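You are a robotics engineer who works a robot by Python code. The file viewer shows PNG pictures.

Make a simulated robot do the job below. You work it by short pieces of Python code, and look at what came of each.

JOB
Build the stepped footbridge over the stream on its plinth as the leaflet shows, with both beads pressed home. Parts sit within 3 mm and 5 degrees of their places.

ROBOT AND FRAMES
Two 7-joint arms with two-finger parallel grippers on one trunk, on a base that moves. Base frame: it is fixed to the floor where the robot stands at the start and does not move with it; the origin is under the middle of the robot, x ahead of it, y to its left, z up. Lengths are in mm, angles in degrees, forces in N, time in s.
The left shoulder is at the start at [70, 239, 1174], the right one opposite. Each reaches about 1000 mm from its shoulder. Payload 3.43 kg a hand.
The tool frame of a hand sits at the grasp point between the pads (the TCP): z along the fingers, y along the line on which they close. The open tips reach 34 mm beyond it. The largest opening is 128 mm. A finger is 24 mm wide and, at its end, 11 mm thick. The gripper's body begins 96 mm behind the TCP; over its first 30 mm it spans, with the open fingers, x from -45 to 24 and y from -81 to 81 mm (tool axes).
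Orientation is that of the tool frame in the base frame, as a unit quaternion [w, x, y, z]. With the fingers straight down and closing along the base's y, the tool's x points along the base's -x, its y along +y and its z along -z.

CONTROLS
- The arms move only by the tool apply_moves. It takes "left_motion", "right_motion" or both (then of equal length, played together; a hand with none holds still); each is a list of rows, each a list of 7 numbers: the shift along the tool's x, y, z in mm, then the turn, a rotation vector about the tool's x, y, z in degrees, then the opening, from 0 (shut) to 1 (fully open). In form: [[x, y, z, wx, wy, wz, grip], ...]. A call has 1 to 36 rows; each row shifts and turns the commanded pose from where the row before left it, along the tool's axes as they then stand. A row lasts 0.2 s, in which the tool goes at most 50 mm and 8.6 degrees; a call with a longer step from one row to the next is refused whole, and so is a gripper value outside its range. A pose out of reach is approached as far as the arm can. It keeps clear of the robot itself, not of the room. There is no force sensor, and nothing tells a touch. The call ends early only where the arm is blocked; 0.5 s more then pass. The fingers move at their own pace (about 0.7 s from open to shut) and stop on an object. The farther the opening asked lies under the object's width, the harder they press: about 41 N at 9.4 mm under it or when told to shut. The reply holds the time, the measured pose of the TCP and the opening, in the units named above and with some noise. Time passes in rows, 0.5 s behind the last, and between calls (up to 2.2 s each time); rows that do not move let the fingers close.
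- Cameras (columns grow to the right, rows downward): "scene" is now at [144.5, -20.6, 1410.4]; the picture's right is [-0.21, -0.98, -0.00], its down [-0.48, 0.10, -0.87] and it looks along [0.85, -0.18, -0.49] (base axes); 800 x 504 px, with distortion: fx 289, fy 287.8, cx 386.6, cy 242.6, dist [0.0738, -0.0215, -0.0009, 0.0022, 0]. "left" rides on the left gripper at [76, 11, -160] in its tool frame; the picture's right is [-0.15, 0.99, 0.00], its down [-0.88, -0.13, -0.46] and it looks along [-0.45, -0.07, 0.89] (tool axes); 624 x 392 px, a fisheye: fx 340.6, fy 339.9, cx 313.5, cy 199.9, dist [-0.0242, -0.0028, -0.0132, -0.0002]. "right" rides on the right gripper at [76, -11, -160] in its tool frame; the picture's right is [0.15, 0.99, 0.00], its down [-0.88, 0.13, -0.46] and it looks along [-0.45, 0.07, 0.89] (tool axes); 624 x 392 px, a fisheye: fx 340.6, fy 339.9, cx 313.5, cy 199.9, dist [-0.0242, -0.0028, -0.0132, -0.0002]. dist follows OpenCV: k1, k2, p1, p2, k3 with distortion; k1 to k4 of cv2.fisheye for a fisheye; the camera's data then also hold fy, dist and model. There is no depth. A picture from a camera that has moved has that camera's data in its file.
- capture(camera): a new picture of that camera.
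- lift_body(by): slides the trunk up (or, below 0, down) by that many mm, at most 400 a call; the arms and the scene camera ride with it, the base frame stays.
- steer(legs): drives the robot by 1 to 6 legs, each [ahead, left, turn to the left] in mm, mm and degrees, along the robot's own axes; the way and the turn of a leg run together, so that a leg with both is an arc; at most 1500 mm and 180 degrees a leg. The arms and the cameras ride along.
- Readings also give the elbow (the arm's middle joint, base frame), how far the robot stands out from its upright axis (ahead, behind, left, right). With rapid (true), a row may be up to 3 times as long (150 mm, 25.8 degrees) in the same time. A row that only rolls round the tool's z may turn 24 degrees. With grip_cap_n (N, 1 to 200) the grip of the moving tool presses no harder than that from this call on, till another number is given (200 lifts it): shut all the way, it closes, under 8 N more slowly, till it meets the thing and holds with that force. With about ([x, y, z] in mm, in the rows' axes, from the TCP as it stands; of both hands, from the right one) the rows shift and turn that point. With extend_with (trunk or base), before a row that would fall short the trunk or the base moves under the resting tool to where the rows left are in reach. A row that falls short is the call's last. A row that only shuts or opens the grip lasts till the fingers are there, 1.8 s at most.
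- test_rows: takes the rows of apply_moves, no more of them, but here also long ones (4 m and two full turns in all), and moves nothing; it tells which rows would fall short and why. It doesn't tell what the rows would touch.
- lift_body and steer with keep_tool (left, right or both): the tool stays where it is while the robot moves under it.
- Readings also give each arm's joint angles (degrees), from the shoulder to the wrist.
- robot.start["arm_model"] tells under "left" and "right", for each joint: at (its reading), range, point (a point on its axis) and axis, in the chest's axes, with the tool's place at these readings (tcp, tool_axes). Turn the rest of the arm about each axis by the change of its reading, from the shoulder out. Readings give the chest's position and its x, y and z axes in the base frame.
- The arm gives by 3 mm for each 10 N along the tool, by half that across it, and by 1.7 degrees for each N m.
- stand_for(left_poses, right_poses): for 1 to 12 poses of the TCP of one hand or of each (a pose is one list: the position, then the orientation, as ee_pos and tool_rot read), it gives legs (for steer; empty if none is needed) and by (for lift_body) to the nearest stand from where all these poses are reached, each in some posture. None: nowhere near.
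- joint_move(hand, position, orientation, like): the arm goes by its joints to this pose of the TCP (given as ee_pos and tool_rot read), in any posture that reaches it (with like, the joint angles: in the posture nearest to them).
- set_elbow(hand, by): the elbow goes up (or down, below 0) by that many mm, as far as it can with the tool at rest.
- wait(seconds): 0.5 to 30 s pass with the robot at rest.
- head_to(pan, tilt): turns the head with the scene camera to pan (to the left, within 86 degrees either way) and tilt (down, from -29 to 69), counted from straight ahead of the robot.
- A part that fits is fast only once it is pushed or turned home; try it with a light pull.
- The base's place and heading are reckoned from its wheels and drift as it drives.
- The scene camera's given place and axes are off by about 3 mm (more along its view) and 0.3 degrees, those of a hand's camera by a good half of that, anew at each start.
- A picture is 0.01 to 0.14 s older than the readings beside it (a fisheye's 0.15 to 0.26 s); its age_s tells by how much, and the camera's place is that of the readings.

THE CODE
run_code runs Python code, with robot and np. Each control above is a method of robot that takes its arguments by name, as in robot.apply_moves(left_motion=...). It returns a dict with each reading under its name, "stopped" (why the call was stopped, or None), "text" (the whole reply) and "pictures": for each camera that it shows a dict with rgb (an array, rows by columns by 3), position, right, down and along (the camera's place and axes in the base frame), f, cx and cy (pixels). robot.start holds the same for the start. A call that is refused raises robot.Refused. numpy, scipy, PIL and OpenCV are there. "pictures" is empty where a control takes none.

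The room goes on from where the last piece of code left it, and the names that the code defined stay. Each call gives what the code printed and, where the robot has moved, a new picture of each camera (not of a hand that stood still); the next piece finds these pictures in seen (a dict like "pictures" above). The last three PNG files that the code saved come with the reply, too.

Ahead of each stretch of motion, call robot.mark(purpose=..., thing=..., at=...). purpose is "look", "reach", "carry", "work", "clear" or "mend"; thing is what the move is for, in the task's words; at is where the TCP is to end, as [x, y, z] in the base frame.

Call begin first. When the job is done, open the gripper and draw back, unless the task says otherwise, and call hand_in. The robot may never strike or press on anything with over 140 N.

Request:
begin()

```text
The code runs in /workdir/runs/start0.
time_s: 0.0
left_ee_pos: [604.9, 103.1, 680.9]
left_tool_rot: [0.0, -0.001, 1.0, 0.001]
left_width: 128.0
left_joint angles: [27.1, -6.2, -13.3, 86.7, 0.7, -114.3, 15.0]
left_elbow: [294.0, 187.6, 810.0]
right_ee_pos: [555.8, -271.8, 1108.8]
right_tool_rot: [-0.002, 0.0, 1.0, 0.0]
right_width: 127.9
right_joint angles: [92.6, 46.2, -65.3, 107.2, -79.9, 114.6, -116.4]
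right_elbow: [384.6, -529.4, 1202.6]
trunk travel left (down, up): [-654.0, 286.0]
robot x, y, heading: [2.2, -1.3, 0.0]
stands out: [656.0, 299.0, 304.0, 612.0]
chest position: [3.6, -0.3, 1173.6]
chest axes: [[1.0, 0.0, -0.004], [0.0, 1.0, 0.0013], [0.004, -0.0013, 1.0]]
head pan, tilt: [-12.0, 28.9]
at 0 s; pictures: scene, right, left
```

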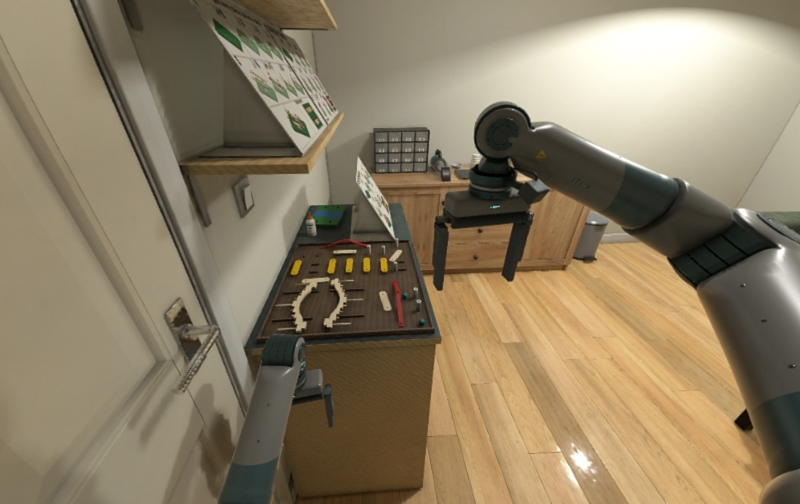

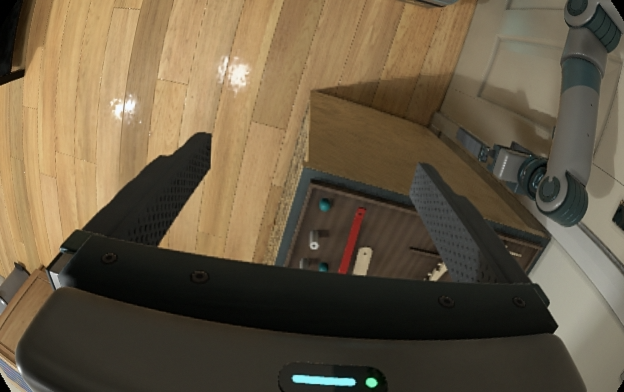

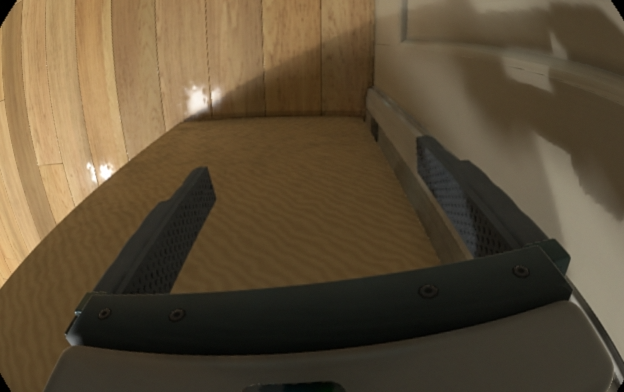

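```python
import cv2, json
from PIL import Image
s=robot.start
print(s.keys())
for k,v in s.items():
    if k not in('pictures',): print(k, v if k!='text' else '')
for k,p in s['pictures'].items():
    print(k,{a:(b if a!='rgb' else b.shape) for a,b in p.items()})
def crop(p,box,scale,name):
    im=p['rgb'] if isinstance(p,dict) else p
    x0,y0,x1,y1=box
    c=cv2.resize(im[y0:y1,x0:x1],None,fx=scale,fy=scale,interpolation=cv2.INTER_CUBIC)
    Image.fromarray(c).save(name)
crop(s['pictures']['scene'],(230,140,470,360),5,'a.png')
crop(s['pictures']['scene'],(170,0,370,180),5,'b.png')
```

```text
dict_keys(['stopped', 'text', 'time_s', 'left_ee_pos', 'left_tool_rot', 'left_width', 'left_joint angles', 'left_elbow', 'right_ee_pos', 'right_tool_rot', 'right_width', 'right_joint angles', 'right_elbow', 'trunk travel left (down, up)', 'robot x, y, heading', 'stands out', 'chest position', 'chest axes', 'head pan, tilt', 'pictures', 'arm_model'])
stopped None
text 
time_s 0.0
left_ee_pos [604.9, 103.1, 680.9]
left_tool_rot [0.0, -0.001, 1.0, 0.001]
left_width 128.0
left_joint angles [27.1, -6.2, -13.3, 86.7, 0.7, -114.3, 15.0]
left_elbow [294.0, 187.6, 810.0]
right_ee_pos [555.8, -271.8, 1108.8]
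right_tool_rot [-0.002, 0.0, 1.0, 0.0]
right_width 127.9
right_joint angles [92.6, 46.2, -65.3, 107.2, -79.9, 114.6, -116.4]
right_elbow [384.6, -529.4, 1202.6]
trunk travel left (down, up) [-654.0, 286.0]
robot x, y, heading [2.2, -1.3, 0.0]
stands out [656.0, 299.0, 304.0, 612.0]
chest position [3.6, -0.3, 1173.6]
chest axes [[1.0, 0.0, -0.004], [0.0, 1.0, 0.0013], [0.004, -0.0013, 1.0]]
head pan, tilt [-12.0, 28.9]
arm_model {'left': {'at': [27.15, -6.22, -13.34, 86.67, 0.7, -114.29, 14.97], 'range': [[-66.0, 170.0], [-23.0, 147.0], [-147.0, 147.0], [2.0, 144.0], [-164.0, 164.0], [-115.0, 115.0], [-172.0, 172.0]], 'point': [[65.3, 164.8, 0.4], [65.3, 240.9, 0.3], [124.1, 226.9, -113.1], [289.0, 186.6, -362.5], [396.8, 158.2, -347.1], [597.7, 104.5, -251.5], [598.1, 104.4, -306.5]], 'axis': [[0.0, -1.0, 0.0013], [0.888, 0.0006, 0.4598], [-0.4571, 0.1094, 0.8827], [-0.2533, -0.9673, -0.0112], [-0.8777, 0.2347, -0.4178], [-0.2582, -0.9661, -0.0002], [-0.0069, 0.0017, 1.0]], 'slides': [False, False, False, False, False, False, False], 'tcp': [599.3, 104.1, -487.5], 'tool_axes': [[-1.0, 0.0, -0.0069], [0.0, 1.0, -0.0017], [0.0069, -0.0017, -1.0]]}, 'right': {'at': [92.63, 46.15, -65.34, 107.17, -79.89, 114.63, -116.4], 'range': [[-66.0, 170.0], [-23.0, 147.0], [-147.0, 147.0], [2.0, 144.0], [-164.0, 164.0], [-115.0, 115.0], [-172.0, 172.0]], 'point': [[65.3, -161.8, 0.8], [65.3, -237.9, 0.9], [154.3, -330.6, 5.5], [382.4, -526.3, 30.7], [453.3, -455.0, 81.2], [545.2, -268.4, 176.9], [545.6, -268.5, 121.9]], 'axis': [[0.0, -1.0, 0.0013], [0.0498, -0.0013, -0.9988], [0.6919, -0.7212, 0.0354], [-0.3458, -0.2879, 0.8931], [0.4013, 0.815, 0.4181], [-0.8957, 0.4446, -0.0069], [0.0068, -0.0018, -1.0]], 'slides': [False, False, False, False, False, False, False], 'tcp': [546.8, -268.9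, -59.1], 'tool_axes': [[-1.0, 0.0, -0.0068], [0.0, 1.0, -0.0018], [0.0068, -0.0018, -1.0]]}}
scene {'position': array([ 144.5,  -20.6, 1410.4]), 'right': array([-2.077e-01, -9.782e-01, -4.000e-04]), 'down': array([-0.4767,  0.1016, -0.8732]), 'along': array([ 0.8542, -0.1811, -0.4874]), 'f': 289.0, 'cx': 386.6, 'cy': 242.6, 'fy': 287.8, 'dist': array([ 0.0738, -0.0215, -0.0009,  0.0022,  0.    ]), 'model': 'radial', 'age_s': 0.077, 'rgb': (504, 800, 3)}
right {'position': array([ 480.1, -282.7, 1268.5]), 'right': array([-0.1465,  0.9892,  0.0022]), 'down': array([0.8812, 0.1295, 0.4547]), 'along': array([ 0.4495,  0.0686, -0.8906]), 'f': 340.6, 'cx': 313.5, 'cy': 199.9, 'fy': 339.9, 'dist': array([-0.0242, -0.0028, -0.0132, -0.0002]), 'model': 'fisheye', 'age_s': 0.166, 'rgb': (392, 624, 3)}
left {'position': array([528.9, 111.8, 841.1]), 'right': array([0.149 , 0.9888, 0.0014]), 'down': array([ 0.8813, -0.1334,  0.4534]), 'along': array([ 0.4485, -0.0663, -0.8914]), 'f': 340.6, 'cx': 313.5, 'cy': 199.9, 'fy': 339.9, 'dist': array([-0.0242, -0.0028, -0.0132, -0.0002]), 'model': 'fisheye', 'age_s': 0.175, 'rgb': (392, 624, 3)}
at 0 s; pictures: a.png, b.png
```

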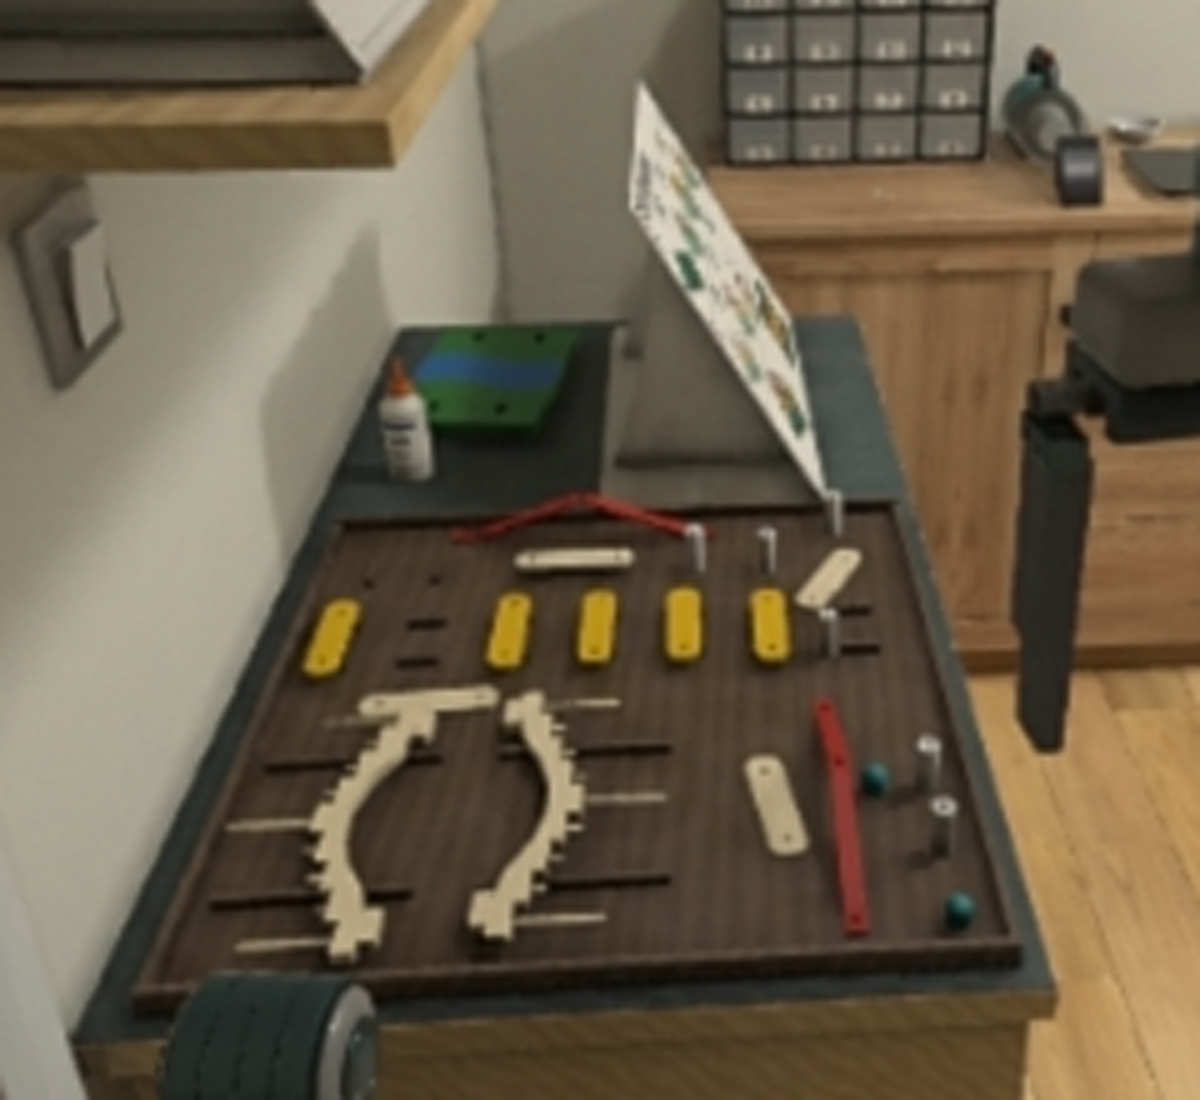

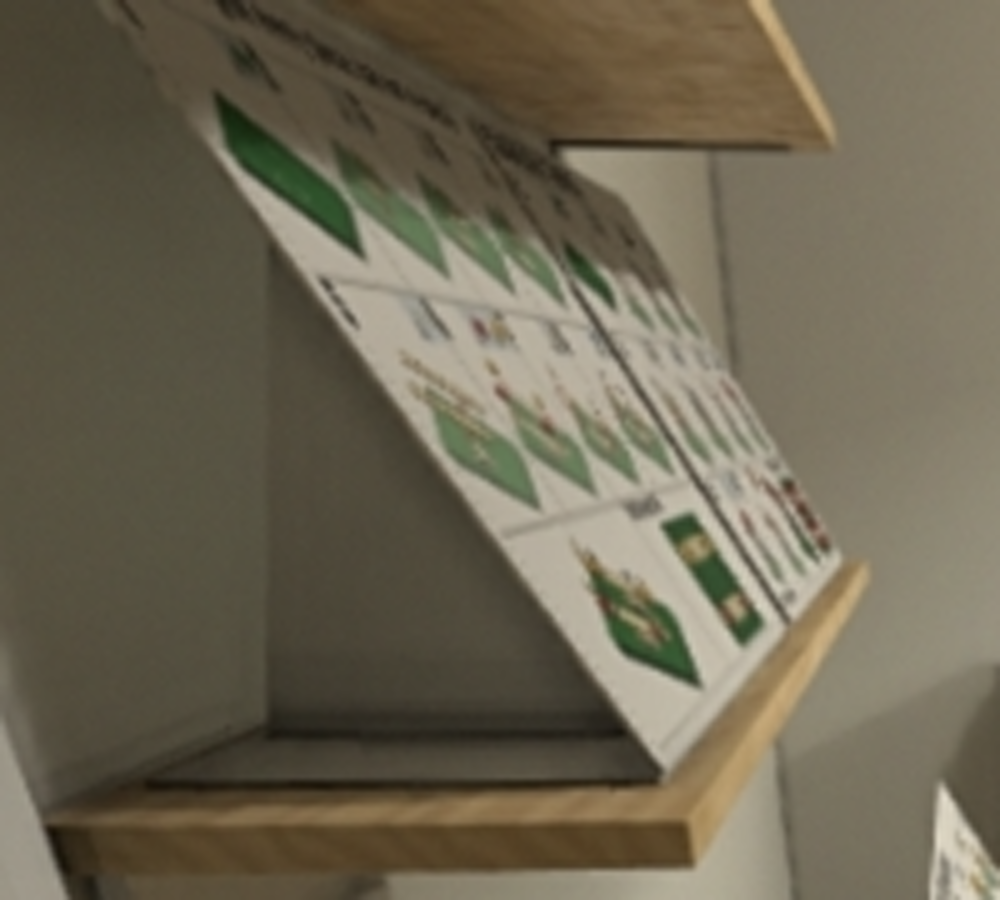

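```python
from scipy.spatial.transform import Rotation as Rot
from scipy.optimize import least_squares
np.set_printoptions(precision=2,suppress=True,linewidth=160)
def Kof(p): return np.array([[p['f'],0,p['cx']],[0,p['fy'],p['cy']],[0,0,1.]])
def Rof(p):
    R=np.stack([p['right'],p['down'],p['along']],1)
    U,_,Vt=np.linalg.svd(R); return U@Vt
def rays(p,uv):
    uv=np.asarray(uv,float).reshape(-1,1,2)
    if p['model']=='fisheye':
        x=(uv[:,0,0]-p['cx'])/p['f']; y=(uv[:,0,1]-p['cy'])/p['fy']
        td=np.hypot(x,y); t=td.copy(); k=p['dist']
        for i in range(20):
            f=t*(1+k[0]*t**2+k[1]*t**4+k[2]*t**6+k[3]*t**8)-td
            df=1+3*k[0]*t**2+5*k[1]*t**4+7*k[2]*t**6+9*k[3]*t**8
            t-=f/df
        s=np.sin(t)/np.maximum(td,1e-12)
        d=np.stack([x*s,y*s,np.cos(t)],1)
    else:
        n=cv2.undistortPointsIter(uv,Kof(p),np.array(p['dist']),None,None,(3,100,1e-9))[:,0]
        d=np.c_[n,np.ones(len(n))]; d/=np.linalg.norm(d,axis=1)[:,None]
    return d@Rof(p).T
def proj(p,P):
    P=np.asarray(P,float); sh=P.shape
    c=(P.reshape(-1,3)-p['position'])@Rof(p)
    k=p['dist']
    if p['model']=='fisheye':
        r=np.hypot(c[:,0],c[:,1]); t=np.arctan2(r,c[:,2])
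        td=t*(1+k[0]*t**2+k[1]*t**4+k[2]*t**6+k[3]*t**8)
        x=c[:,0]/np.maximum(r,1e-12)*td; y=c[:,1]/np.maximum(r,1e-12)*td
    else:
        a=c[:,0]/c[:,2]; b=c[:,1]/c[:,2]; r2=a*a+b*b
        g=1+k[0]*r2+k[1]*r2**2+k[4]*r2**3
        x=a*g+2*k[2]*a*b+k[3]*(r2+2*a*a); y=b*g+k[2]*(r2+2*b*b)+2*k[3]*a*b
    return np.stack([x*p['f']+p['cx'],y*p['fy']+p['cy']],1).reshape(sh[:-1]+(2,))
def onz(p,uv,z):
    d=rays(p,uv); t=(z-p['position'][2])/d[:,2]
    return (p['position']+d*t[:,None]).squeeze()
def onplane(p,uv,P0,n):
    d=rays(p,uv); n=np.array(n,float); t=((np.array(P0)-p['position'])@n)/(d@n)
    return (p['position']+d*t[:,None]).squeeze()
def tri(obs):
    A=np.zeros((3,3));b=np.zeros(3)
    for p,uv in obs:
        d=rays(p,uv)[0]; M=np.eye(3)-np.outer(d,d); A+=M;b+=M@p['position']
    X=np.linalg.solve(A,b)
    return X,[np.round(proj(p,X)-np.array(uv),1) for p,uv in obs]
S0=s['pictures']['scene'];R0=s['pictures']['right'];L0=s['pictures']['left']
print('floor corner',onz(S0,(422,489),0), onz(R0,(311,90),0), onz(L0,(185,121),0),onz(L0,(366,116),0))
print('bead',tri([(S0,(422,322)),(R0,(325,205))]))
print('rail end',tri([(S0,(401.3,324)),(R0,(361,212))]))
print('sideboard floor',onz(S0,[(422,274),(565,270),(590,262),(740,430)],0))
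for z in (840,860,880):
    print(z,onz(S0,[(441,338),(246,348),(401,203),(310,206),(317,225),(338,226),(395,239),(345,206)],z))
```

```text
floor corner [ 655.47 -267.44    0.  ] [ 667.95 -261.4     0.  ] [ 669.13 -252.      0.  ] [735.96 216.16   0.  ]
bead (array([ 701.15, -234.24,  835.22]), [array([-1.1, -1. ]), array([-1.3, -2.3])])
rail end (array([ 707.49, -178.64,  832.07]), [array([-0.7, -0.8]), array([-0.9, -1.7])])
sideboard floor [[ 2025.59  -721.69     0.  ]
 [ 1843.09 -1902.29     0.  ]
 [ 1908.14 -2194.69     0.  ]
 [  593.66 -1727.16     0.  ]]
840 [[ 630.17 -263.58  840.  ]
 [ 701.68  208.98  840.  ]
 [1555.74 -398.78  840.  ]
 [1611.43   76.46  840.  ]
 [1370.47   41.9   840.  ]
 [1340.59  -50.21  840.  ]
 [1166.95 -272.98  840.  ]
 [1575.15 -101.57  840.  ]]
860 [[ 613.14 -255.06  860.  ]
 [ 682.14  200.93  860.  ]
 [1506.26 -385.52  860.  ]
 [1560.     73.06  860.  ]
 [1327.48   39.71  860.  ]
 [1298.65  -49.17  860.  ]
 [1131.1  -264.13  860.  ]
 [1524.98  -98.73  860.  ]]
880 [[ 596.11 -246.54  880.  ]
 [ 662.6   192.88  880.  ]
 [1456.77 -372.26  880.  ]
 [1508.56   69.65  880.  ]
 [1284.49   37.52  880.  ]
 [1256.71  -48.13  880.  ]
 [1095.25 -255.28  880.  ]
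 [1474.82  -95.89  880.  ]]
at 0 s; pictures: none, as the robot has not moved
```

```python
zt=825
c=onz(S0,[(441,338),(246,348),(401,203),(310,206)],zt);print(c)
C0=c[0].copy();C0[2]=0
U=(c[2]-c[0]);U/=np.linalg.norm(U);V=np.array([-U[1],U[0],0]);print(U,np.degrees(np.arctan2(U[1],U[0])))
def cf(P): P=np.array(P)-C0; return np.stack([P@U,P@V,P[...,2]],-1)
print(cf(c))
b=onz(S0,(395,239),zt);print('leaf bottom',cf(b))
t=onplane(S0,(356,181),b,U);print('leaf top near',cf(t))
print('leaf top far',cf(onplane(S0,(358,157),t,V)))
print('plinth',cf(onz(S0,[(317,225),(338,225),(346,205),(319,205)],zt+15)))
print('glue',cf(onz(S0,(312,235),zt)))
print('tray',cf(onz(S0,[(433,329),(257,339),(409,240),(298,244)],zt+10)))
w=c[1]+V*5
sh=onplane(S0,(181,163),w,V);print('shelf wall',cf(sh))
print('shelf front',cf(onz(S0,[(308,164),(343,113)],sh[2])))
print('door handle',cf(onplane(S0,[(180,390),(215,330)],w-V*50,V)))
print('robot',cf(np.array([0,0,0.])),cf(np.array(s['left_ee_pos'])))
```

```text
[[ 642.94 -269.97  825.  ]
 [ 716.33  215.01  825.  ]
 [1592.85 -408.73  825.  ]
 [1650.01   79.01  825.  ]]
[ 0.99 -0.14  0.  ] -8.310650797200061
[[  0.     0.   825.  ]
 [  2.52 490.5  825.  ]
 [959.99  -0.   825.  ]
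 [946.05 490.88 825.  ]]
leaf bottom [546.5   70.08 825.  ]
leaf top near [ 546.5   221.66 1080.33]
leaf top far [ 916.37  221.66 1085.5 ]
plinth [[674.81 413.75 840.  ]
 [669.05 319.14 840.  ]
 [911.86 296.97 840.  ]
 [919.87 438.25 840.  ]]
glue [606.16 427.07 825.  ]
tray [[ 22.14  16.9  835.  ]
 [ 19.94 468.03 835.  ]
 [515.62  14.73 835.  ]
 [510.86 466.07 835.  ]]
shelf wall [   7.36  495.5  1280.39]
shelf front [[  -1.25  280.72 1280.39]
 [ 893.42  277.17 1280.39]]
door handle [[-247.29  445.5  1026.95]
 [-140.95  445.5  1031.2 ]]
robot [-675.21  174.2     0.  ] [-91.57 363.65 680.9 ]
at 0 s; pictures: none, as the robot has not moved
```

```python
ST={}
def upd(r):
    for k,v in r.items():
        if k not in('text','pictures'): ST[k]=v
    return r
def show(r,keys=('stopped','time_s','left_ee_pos','left_tool_rot','left_width','right_ee_pos','right_tool_rot','right_width','robot x, y, heading','chest position','stands out')):
    print({k:r.get(k) for k in keys})
upd(s)
robot.mark(purpose='reach',thing='the counter with the leaflet and the parts',at=[700,-900,1000])
r=upd(robot.steer(legs=[[-40,-640,-8.3]]))
print(r['text'])
```

```text
time_s: 3.4
left_ee_pos: [526.3, -614.7, 681.1]
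left_tool_rot: [0.0, 0.066, 0.998, 0.002]
left_width: 128.0
left_joint angles: [27.2, -6.1, -13.3, 86.6, 0.7, -114.3, 14.9]
left_elbow: [224.8, -492.0, 810.3]
right_ee_pos: [427.8, -980.6, 1107.6]
right_tool_rot: [0.0, 0.066, 0.998, 0.001]
right_width: 127.9
right_joint angles: [92.6, 46.0, -65.3, 107.2, -79.8, 114.6, -116.2]
right_elbow: [223.7, -1211.1, 1201.1]
trunk travel left (down, up): [-654.0, 286.0]
robot x, y, heading: [-84.3, -635.0, -7.6]
stands out: [657.0, 299.0, 301.0, 614.0]
chest position: [-82.5, -640.9, 1173.7]
chest axes: [[0.9911, -0.133, -0.0041], [0.1331, 0.9911, 0.0037], [0.0035, -0.0042, 1.0]]
head pan, tilt: [-12.0, 28.9]
at 3 s; pictures: scene, right, left
```

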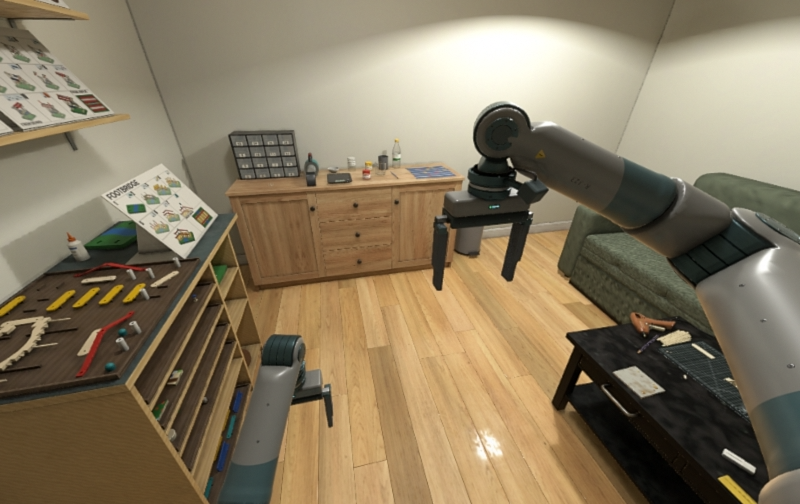

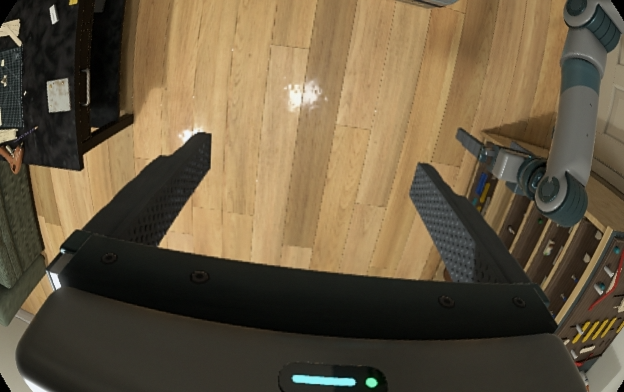

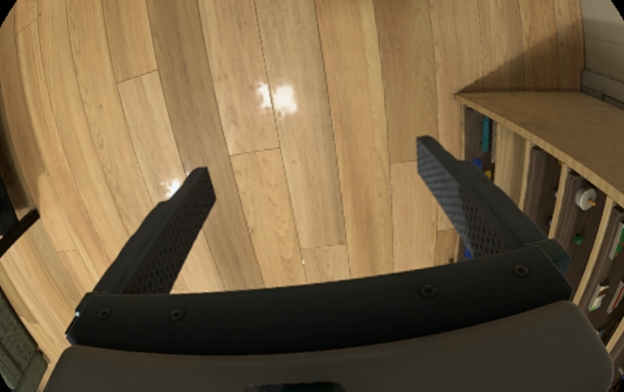

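```python
S1=seen['scene']
crop(S1,(80,150,240,270),7,'a.png')
crop(S1,(0,220,270,504),4,'b.png')
print('coffee table',cf(onz(S1,[(555,408)],0)), cf(onz(S1,[(567,335),(690,316),(700,500)],420)))
print('sofa',cf(onz(S1,[(562,277)],0)))
print('sideboard',cf(onz(S1,[(255,290),(450,268)],0)))
print('corners',cf(onz(S1,[(127,385),(235,212)],825)))
print(cf(np.array([-84.3,-635,0])))
```

```text
coffee table [  173.25 -1453.46     0.  ] [[  240.33 -1441.88   420.  ]
 [  245.09 -2066.97   420.  ]
 [ -318.21 -1365.01   420.  ]]
sofa [ 1106.51 -2249.11     0.  ]
sideboard [[ 1419.2    153.13     0.  ]
 [ 1399.25 -1427.01     0.  ]]
corners [[ -4.75 -21.58 825.  ]
 [966.17  -7.78 825.  ]]
[-666.84 -466.31    0.  ]
at 3 s; pictures: a.png, b.png
```

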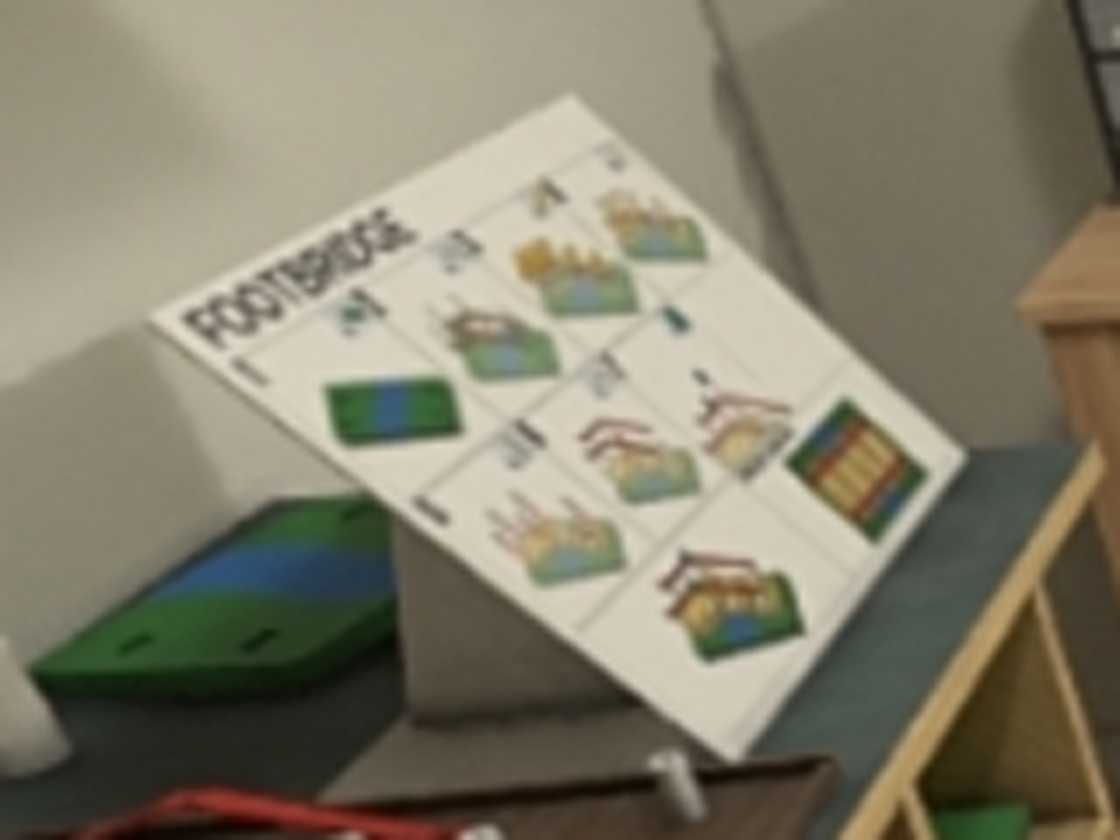

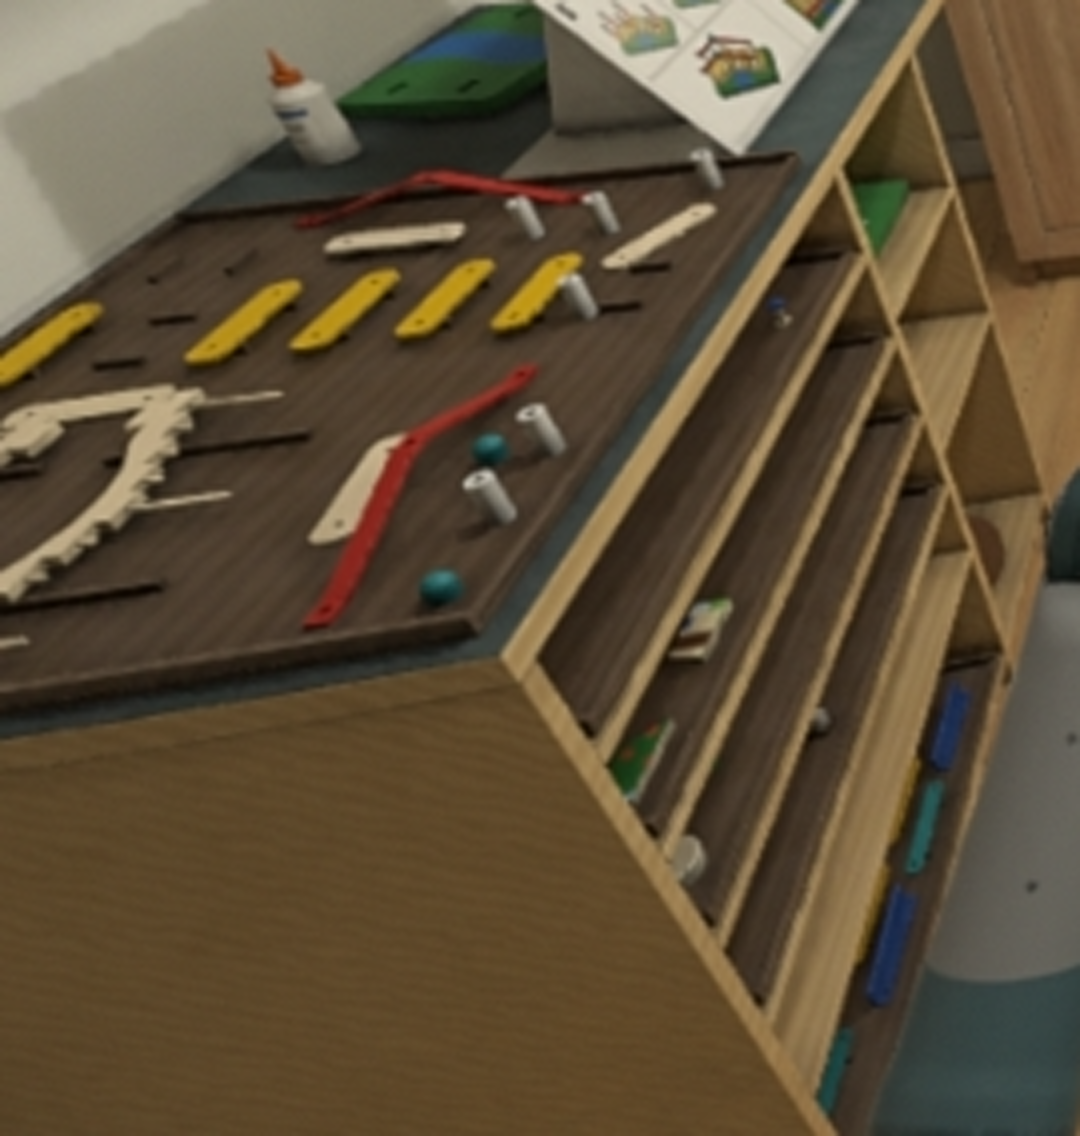

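```python
def q2R(q): return Rot.from_quat([q[1],q[2],q[3],q[0]]).as_matrix()
def R2q(R):
    x,y,z,w=Rot.from_matrix(R).as_quat(); return [float(w),float(x),float(y),float(z)]
def Rz(a): return Rot.from_euler('z',a,degrees=True).as_matrix()
def Rx(a): return Rot.from_euler('x',a,degrees=True).as_matrix()
def Ry(a): return Rot.from_euler('y',a,degrees=True).as_matrix()
RD=np.diag([-1.,1,-1])
def meas(h): return np.array(ST[h+'_ee_pos'],float),q2R(ST[h+'_tool_rot'])
def rob2base(p,R=None):
    x,y,a=ST['robot x, y, heading']; P=Rz(a)@np.array(p,float)+[x,y,0]
    return P if R is None else (P,Rz(a)@R)
def mkrows(poses,grips):
    rows=[]
    for (p0,R0_),(p1,R1),g in zip(poses[:-1],poses[1:],grips):
        d=R0_.T@(p1-p0); w=Rot.from_matrix(R0_.T@R1).as_rotvec(degrees=True)
        rows.append([float(x) for x in (*d,*w,g)])
    return rows
def lin(a,b,n):
    w=Rot.from_matrix(a[1].T@b[1]).as_rotvec()
    return [(a[0]+(b[0]-a[0])*t,a[1]@Rot.from_rotvec(w*t).as_matrix()) for t in np.linspace(0,1,n+1)]
Lp=rob2base([470,330,1050],RD); Rp=rob2base([450,-430,1080],RD)
n=11
rl=mkrows(lin(meas('left'),Lp,n),[1]*n); rr=mkrows(lin(meas('right'),Rp,n),[1]*n)
t=robot.test_rows(left_motion=rl,right_motion=rr);print(t['text'])
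```

```text
every row is in reach
at 3 s; pictures: scene
```

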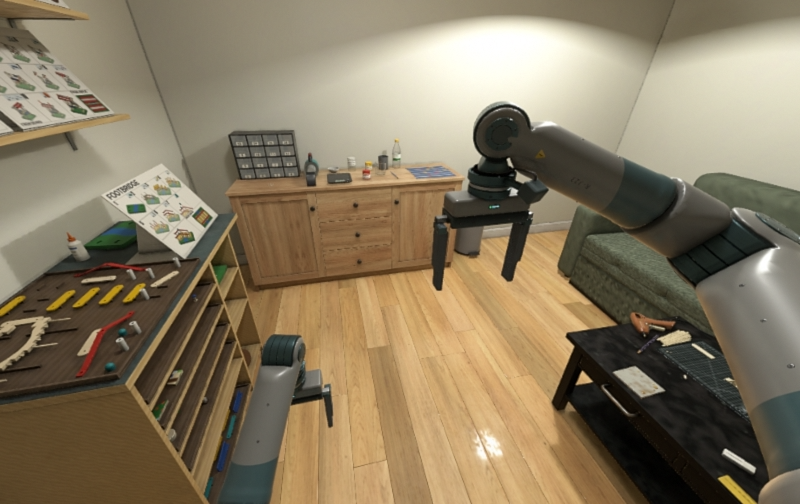

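```python
robot.mark(purpose='reach',thing='the counter with the leaflet and the parts',at=[float(x) for x in C0+U*950+V*20+[0,0,1080]])
r=upd(robot.apply_moves(left_motion=rl,right_motion=rr)); show(r)
def leg_to(xy,hd):
    x,y,a=ST['robot x, y, heading']; d=Rz(-a)@np.array([xy[0]-x,xy[1]-y,0]); th=np.radians(hd-a)
    if abs(th)<1e-6: return [float(d[0]),float(d[1]),0.]
    A=np.array([[np.sin(th),-(1-np.cos(th))],[1-np.cos(th),np.sin(th)]])/th
    v=np.linalg.solve(A,d[:2]); return [float(v[0]),float(v[1]),float(hd-a)]
if r['stopped'] is None:
    lg=leg_to(C0+U*520+V*-420,81.7);print(lg)
    r=upd(robot.steer(legs=[lg])); show(r)
    r=upd(robot.head_to(pan=0,tilt=45)); print(r['text'])
```

```text
{'stopped': None, 'time_s': 7.2, 'left_ee_pos': [425.8, -368.6, 1048.0], 'left_tool_rot': [-0.001, 0.067, 0.998, -0.001], 'left_width': 128.0, 'right_ee_pos': [302.3, -1118.3, 1081.2], 'right_tool_rot': [0.0, 0.066, 0.998, 0.0], 'right_width': 127.9, 'robot x, y, heading': [-89.5, -635.4, -7.9], 'chest position': [-83.9, -636.7, 1173.5], 'stands out': [525.0, 299.0, 683.0, 720.0]}
[969.1829216121105, -901.5787391827907, 89.60000000000001]
{'stopped': None, 'time_s': 13.6, 'left_ee_pos': [818.9, -251.9, 1049.0], 'left_tool_rot': [-0.001, -0.668, 0.744, 0.001], 'left_width': 128.0, 'right_ee_pos': [1569.6, -352.6, 1080.8], 'right_tool_rot': [-0.002, -0.669, 0.743, 0.0], 'right_width': 127.9, 'robot x, y, heading': [1097.2, -754.9, 84.3], 'chest position': [1098.7, -751.7, 1172.0], 'stands out': [525.0, 299.0, 682.0, 721.0]}
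time_s: 14.8
left_ee_pos: [816.5, -251.4, 1049.3]
left_tool_rot: [-0.001, -0.668, 0.744, 0.0]
left_width: 128.0
left_joint angles: [92.6, 62.7, -73.2, 124.0, 101.8, -104.9, 62.9]
left_elbow: [527.9, -400.0, 1192.0]
right_ee_pos: [1569.8, -352.2, 1082.9]
right_tool_rot: [-0.001, -0.668, 0.744, 0.001]
right_width: 127.9
right_joint angles: [103.0, 74.4, -80.2, 119.9, -75.4, 107.3, -131.9]
right_elbow: [1759.3, -613.5, 1210.1]
trunk travel left (down, up): [-653.0, 287.0]
robot x, y, heading: [1097.0, -755.2, 84.2]
stands out: [525.0, 299.0, 682.0, 720.0]
chest position: [1098.7, -752.0, 1172.5]
chest axes: [[0.1057, 0.9944, -0.0031], [-0.9944, 0.1057, 0.0003], [0.0006, 0.003, 1.0]]
head pan, tilt: [0.0, 45.0]
at 15 s; pictures: scene, right, left
```

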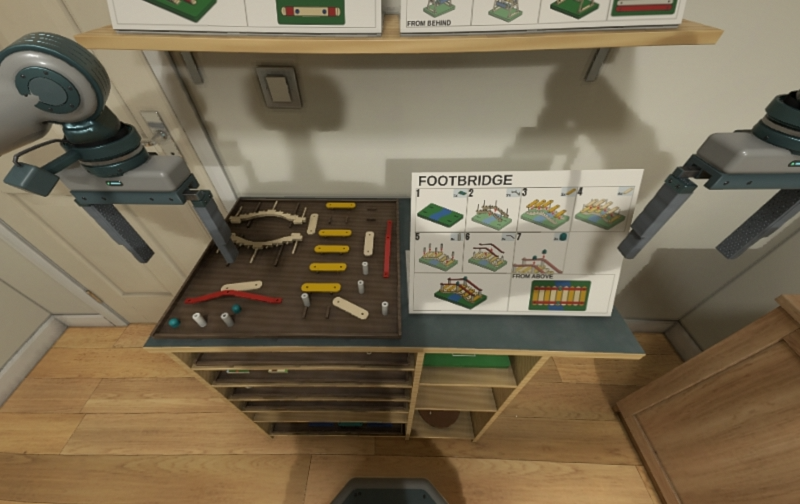

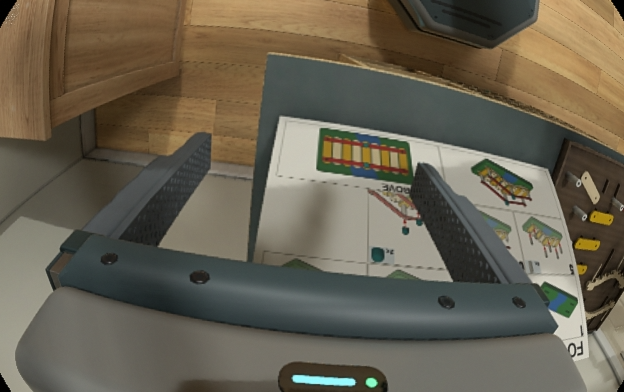

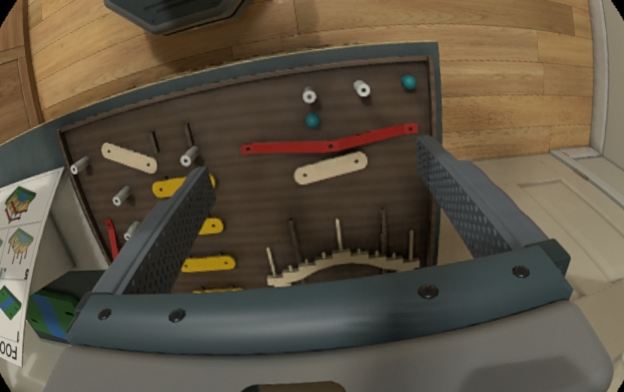

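```python
def avg(cam,n=6):
    ps=[robot.capture(camera=cam)['pictures'][cam] for i in range(n)]
    p=dict(ps[-1]); p['rgbf']=np.mean([q['rgb'].astype(np.float32) for q in ps],0); p['rgb']=np.clip(p['rgbf']+.5,0,255).astype(np.uint8)
    for k in('position','right','down','along'): p[k]=np.mean([q[k] for q in ps],0)
    return p
S2=avg('scene',8);R2=avg('right');L2=avg('left')
def crop(p,box,scale,name,rot=False,sharp=0):
    im=(p.get('rgbf',p['rgb']) if isinstance(p,dict) else p).astype(np.float32)
    x0,y0,x1,y1=[int(v) for v in box]
    x0=max(x0,0);y0=max(y0,0)
    c=cv2.resize(im[y0:y1,x0:x1],None,fx=scale,fy=scale,interpolation=cv2.INTER_LANCZOS4)
    if sharp: c=c+sharp*(c-cv2.GaussianBlur(c,(0,0),scale*0.9))
    c=np.clip(c,0,255).astype(np.uint8)
    if rot: c=c[::-1,::-1].copy()
    if name: Image.fromarray(c).save(name)
    return c
crop(S2,(400,160,650,325),6,'a.png',sharp=1)
crop(S2,(140,190,410,345),5.5,'b.png',sharp=.7)
crop(R2,(260,105,600,365),4.5,'c.png',rot=True,sharp=.7)
```

```text
at 15 s; pictures: a.png, b.png, c.png
```

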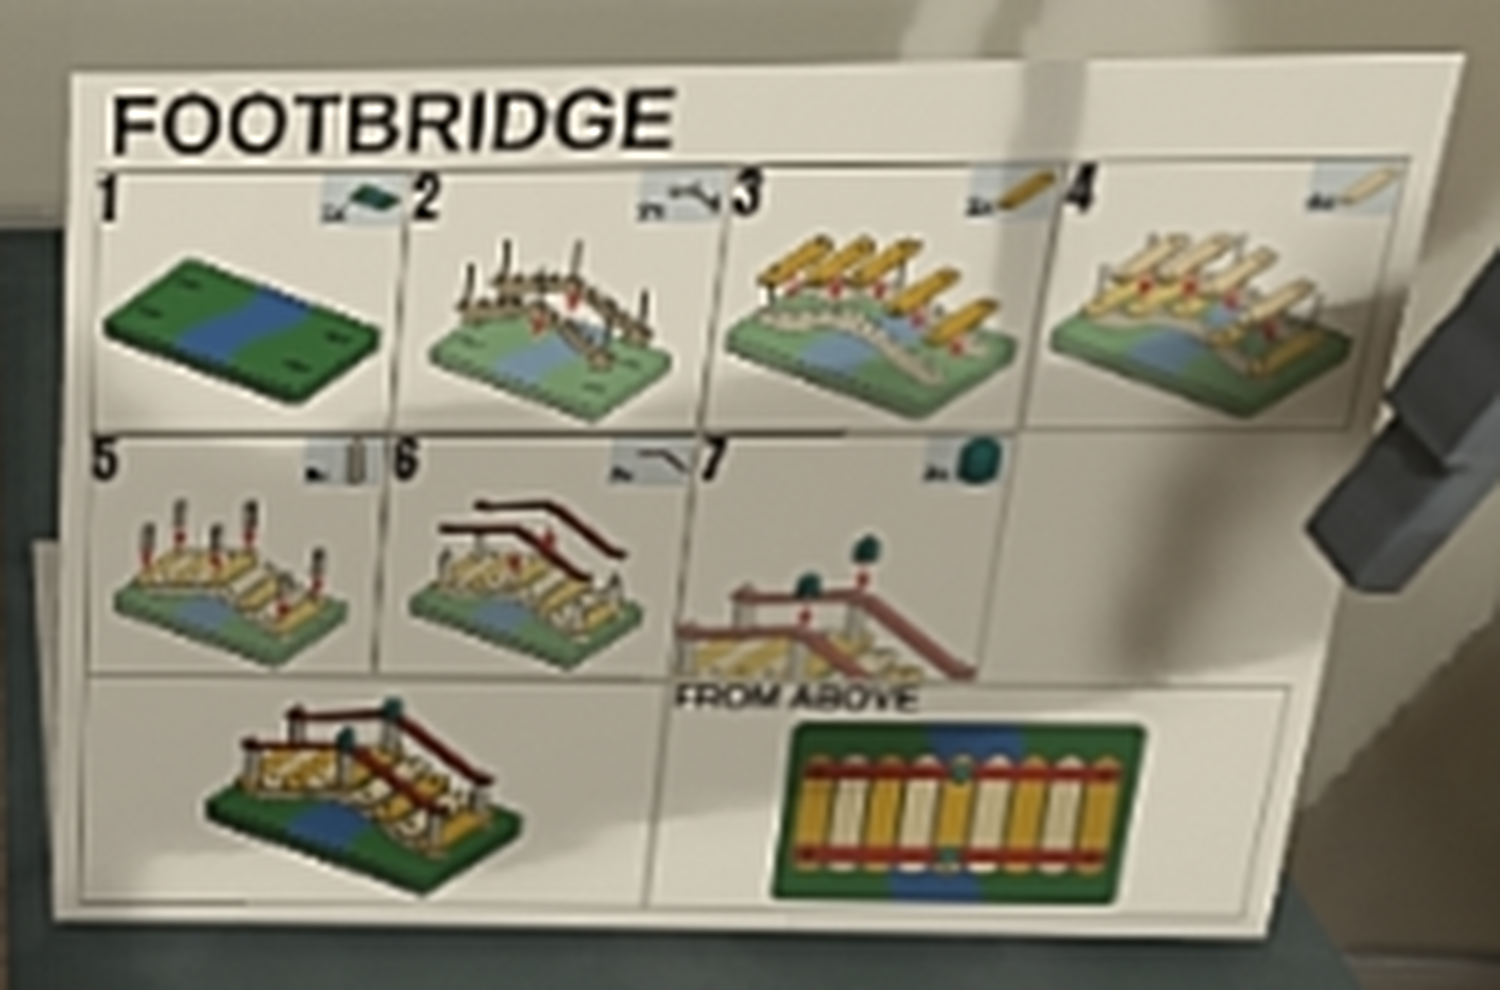

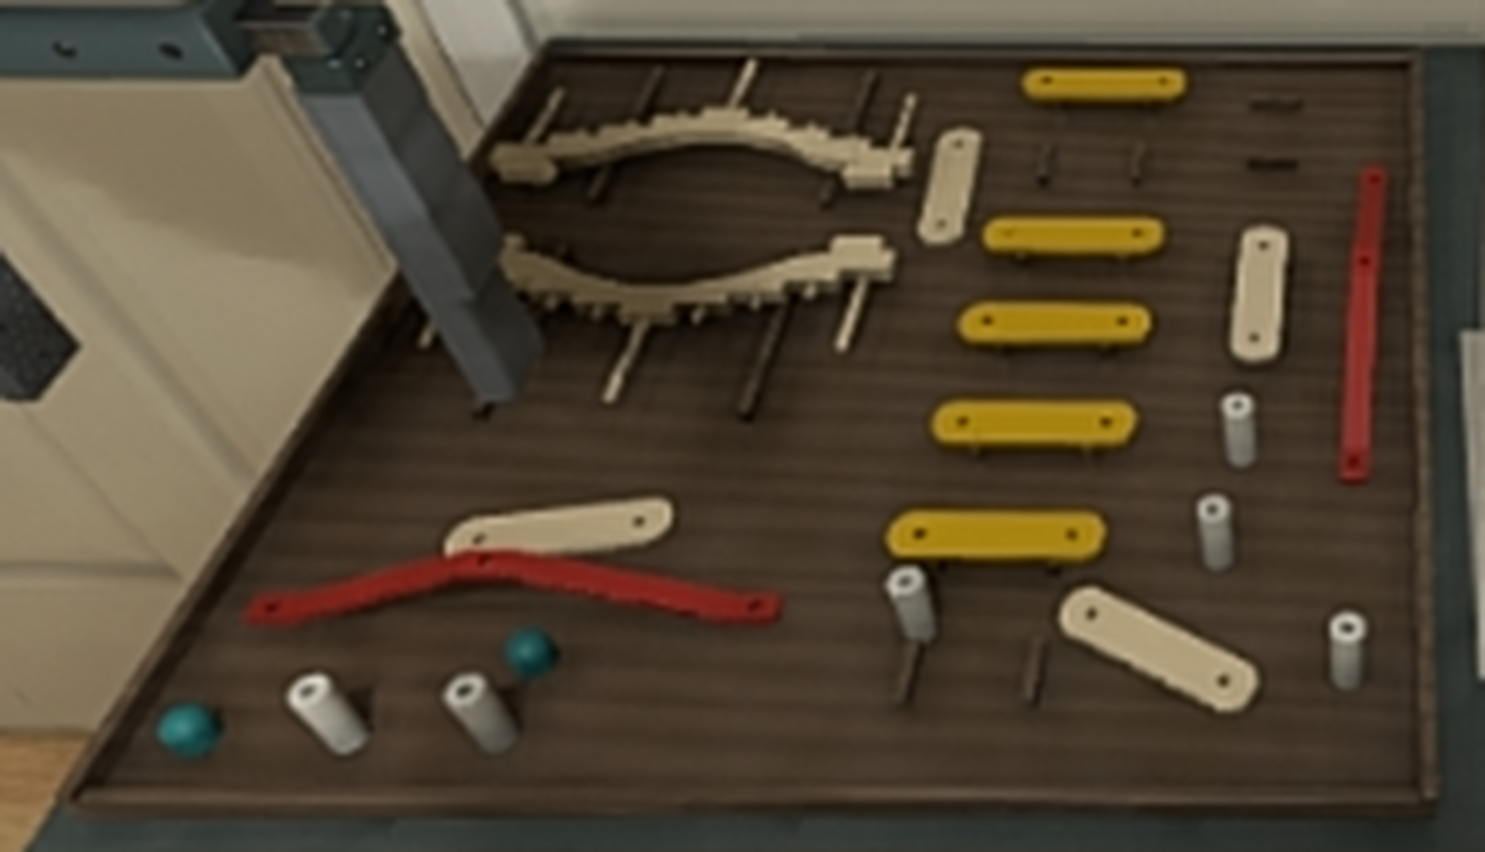

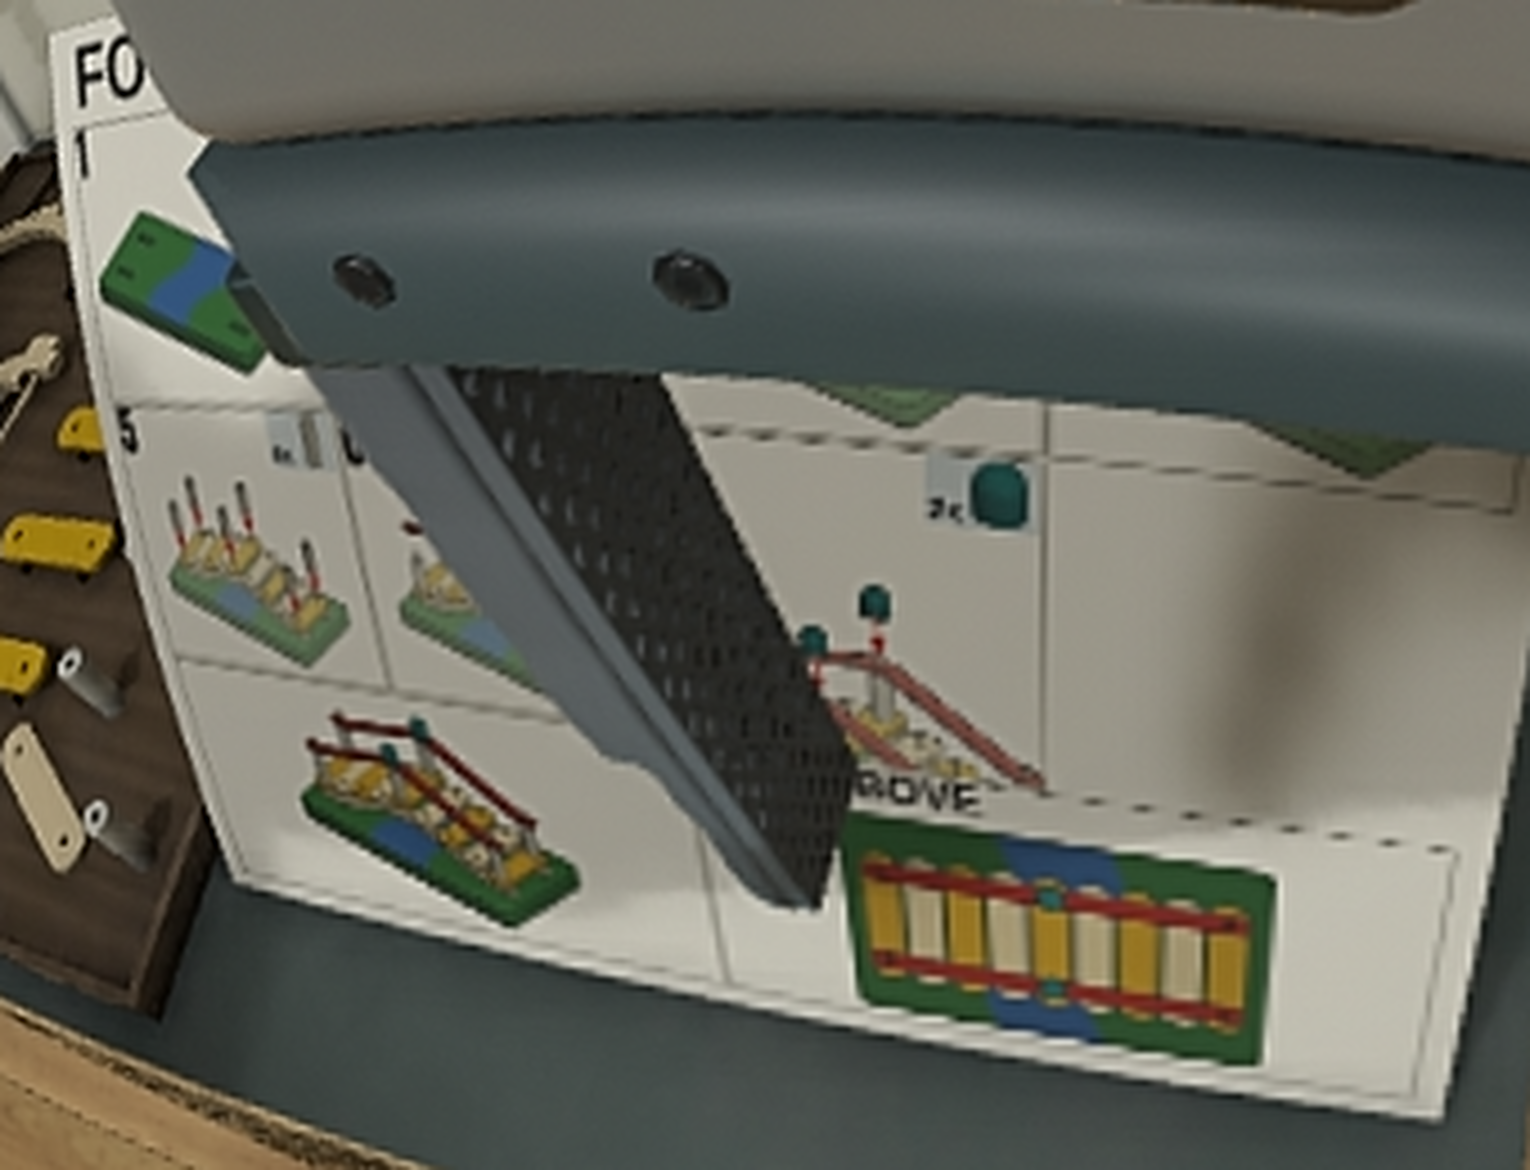

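```python
np.set_printoptions(precision=4,suppress=True,linewidth=170)
for i in range(6):
    r=robot.capture(camera='left');p=r['pictures']['left']
    print({k:v for k,v in r.items() if k in('time_s','left_ee_pos','left_tool_rot','left_width','robot x, y, heading','left_joint angles')},p['position'],p['along'],p['right'],p['age_s'])
print(r['text'])
print(r.keys())
print([m for m in dir(robot) if not m.startswith('_')])
```

```text
{} [ 798.1 -325.2 1208.8] [ 0.1141  0.4403 -0.8906] [-0.9675  0.2527  0.001 ] 0.183
{} [ 798.1 -325.2 1208.8] [ 0.1141  0.4403 -0.8906] [-0.9675  0.2527  0.001 ] 0.183
{} [ 798.1 -325.2 1208.8] [ 0.1141  0.4403 -0.8906] [-0.9675  0.2527  0.001 ] 0.183
{} [ 798.1 -325.2 1208.8] [ 0.1141  0.4403 -0.8906] [-0.9675  0.2527  0.001 ] 0.183
{} [ 798.1 -325.2 1208.8] [ 0.1141  0.4403 -0.8906] [-0.9675  0.2527  0.001 ] 0.183
{} [ 798.1 -325.2 1208.8] [ 0.1141  0.4403 -0.8906] [-0.9675  0.2527  0.001 ] 0.183
taken
dict_keys(['stopped', 'text', 'taken', 'pictures'])
['Refused', 'start']
at 15 s; pictures: none, as the robot has not moved
```

```python
for i in range(4):
    r=upd(robot.wait(seconds=0.5)); p=robot.capture(camera='left')['pictures']['left']; q=robot.capture(camera='scene')['pictures']['scene']
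    print(r['time_s'],r['left_ee_pos'],r['left_tool_rot'],r['right_ee_pos'],r['robot x, y, heading'],r['chest position'],r['left_joint angles'])
    print('   ',p['position'],p['along'],q['position'],q['along'])
a=robot.capture(camera='left')['pictures']['left']['rgb'].astype(float);b=robot.capture(camera='left')['pictures']['left']['rgb'].astype(float)
print(np.std(a-b))
crop(L2,(40,30,450,300),3.7,'a.png',rot=True,sharp=.7)
crop(L2,(255,200,435,300),8,'b.png',rot=True,sharp=.7)
```

```text
15.3 [816.4, -251.4, 1049.3] [-0.001, -0.668, 0.744, 0.0] [1569.8, -352.2, 1083.0] [1097.0, -755.2, 84.2] [1098.7, -752.0, 1172.5] [92.6, 62.7, -73.2, 124.0, 101.8, -104.9, 62.9]
    [ 798.  -325.3 1208.8] [ 0.1141  0.4404 -0.8906] [1111.9 -621.2 1385.7] [ 0.0746  0.7006 -0.7097]
15.8 [816.4, -251.4, 1049.3] [-0.001, -0.668, 0.744, 0.0] [1569.8, -352.2, 1083.0] [1097.0, -755.2, 84.2] [1098.7, -752.0, 1172.5] [92.6, 62.7, -73.2, 124.0, 101.8, -104.9, 62.9]
    [ 798.  -325.3 1208.8] [ 0.1141  0.4404 -0.8906] [1111.9 -621.2 1385.7] [ 0.0746  0.7006 -0.7097]
16.3 [816.4, -251.4, 1049.3] [-0.001, -0.668, 0.744, 0.0] [1569.8, -352.2, 1083.0] [1097.0, -755.2, 84.2] [1098.7, -752.0, 1172.5] [92.6, 62.7, -73.2, 124.0, 101.8, -104.9, 62.9]
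    [ 798.  -325.3 1208.8] [ 0.1141  0.4404 -0.8906] [1111.9 -621.2 1385.7] [ 0.0746  0.7006 -0.7097]
16.8 [816.4, -251.4, 1049.3] [-0.001, -0.668, 0.744, 0.0] [1569.8, -352.2, 1083.0] [1097.0, -755.2, 84.2] [1098.7, -752.0, 1172.5] [92.6, 62.7, -73.2, 124.0, 101.8, -104.9, 62.9]
    [ 798.  -325.3 1208.8] [ 0.1141  0.4404 -0.8906] [1111.9 -621.2 1385.7] [ 0.0746  0.7006 -0.7097]
4.057390478992973
at 17 s; pictures: scene, a.png, b.png
```

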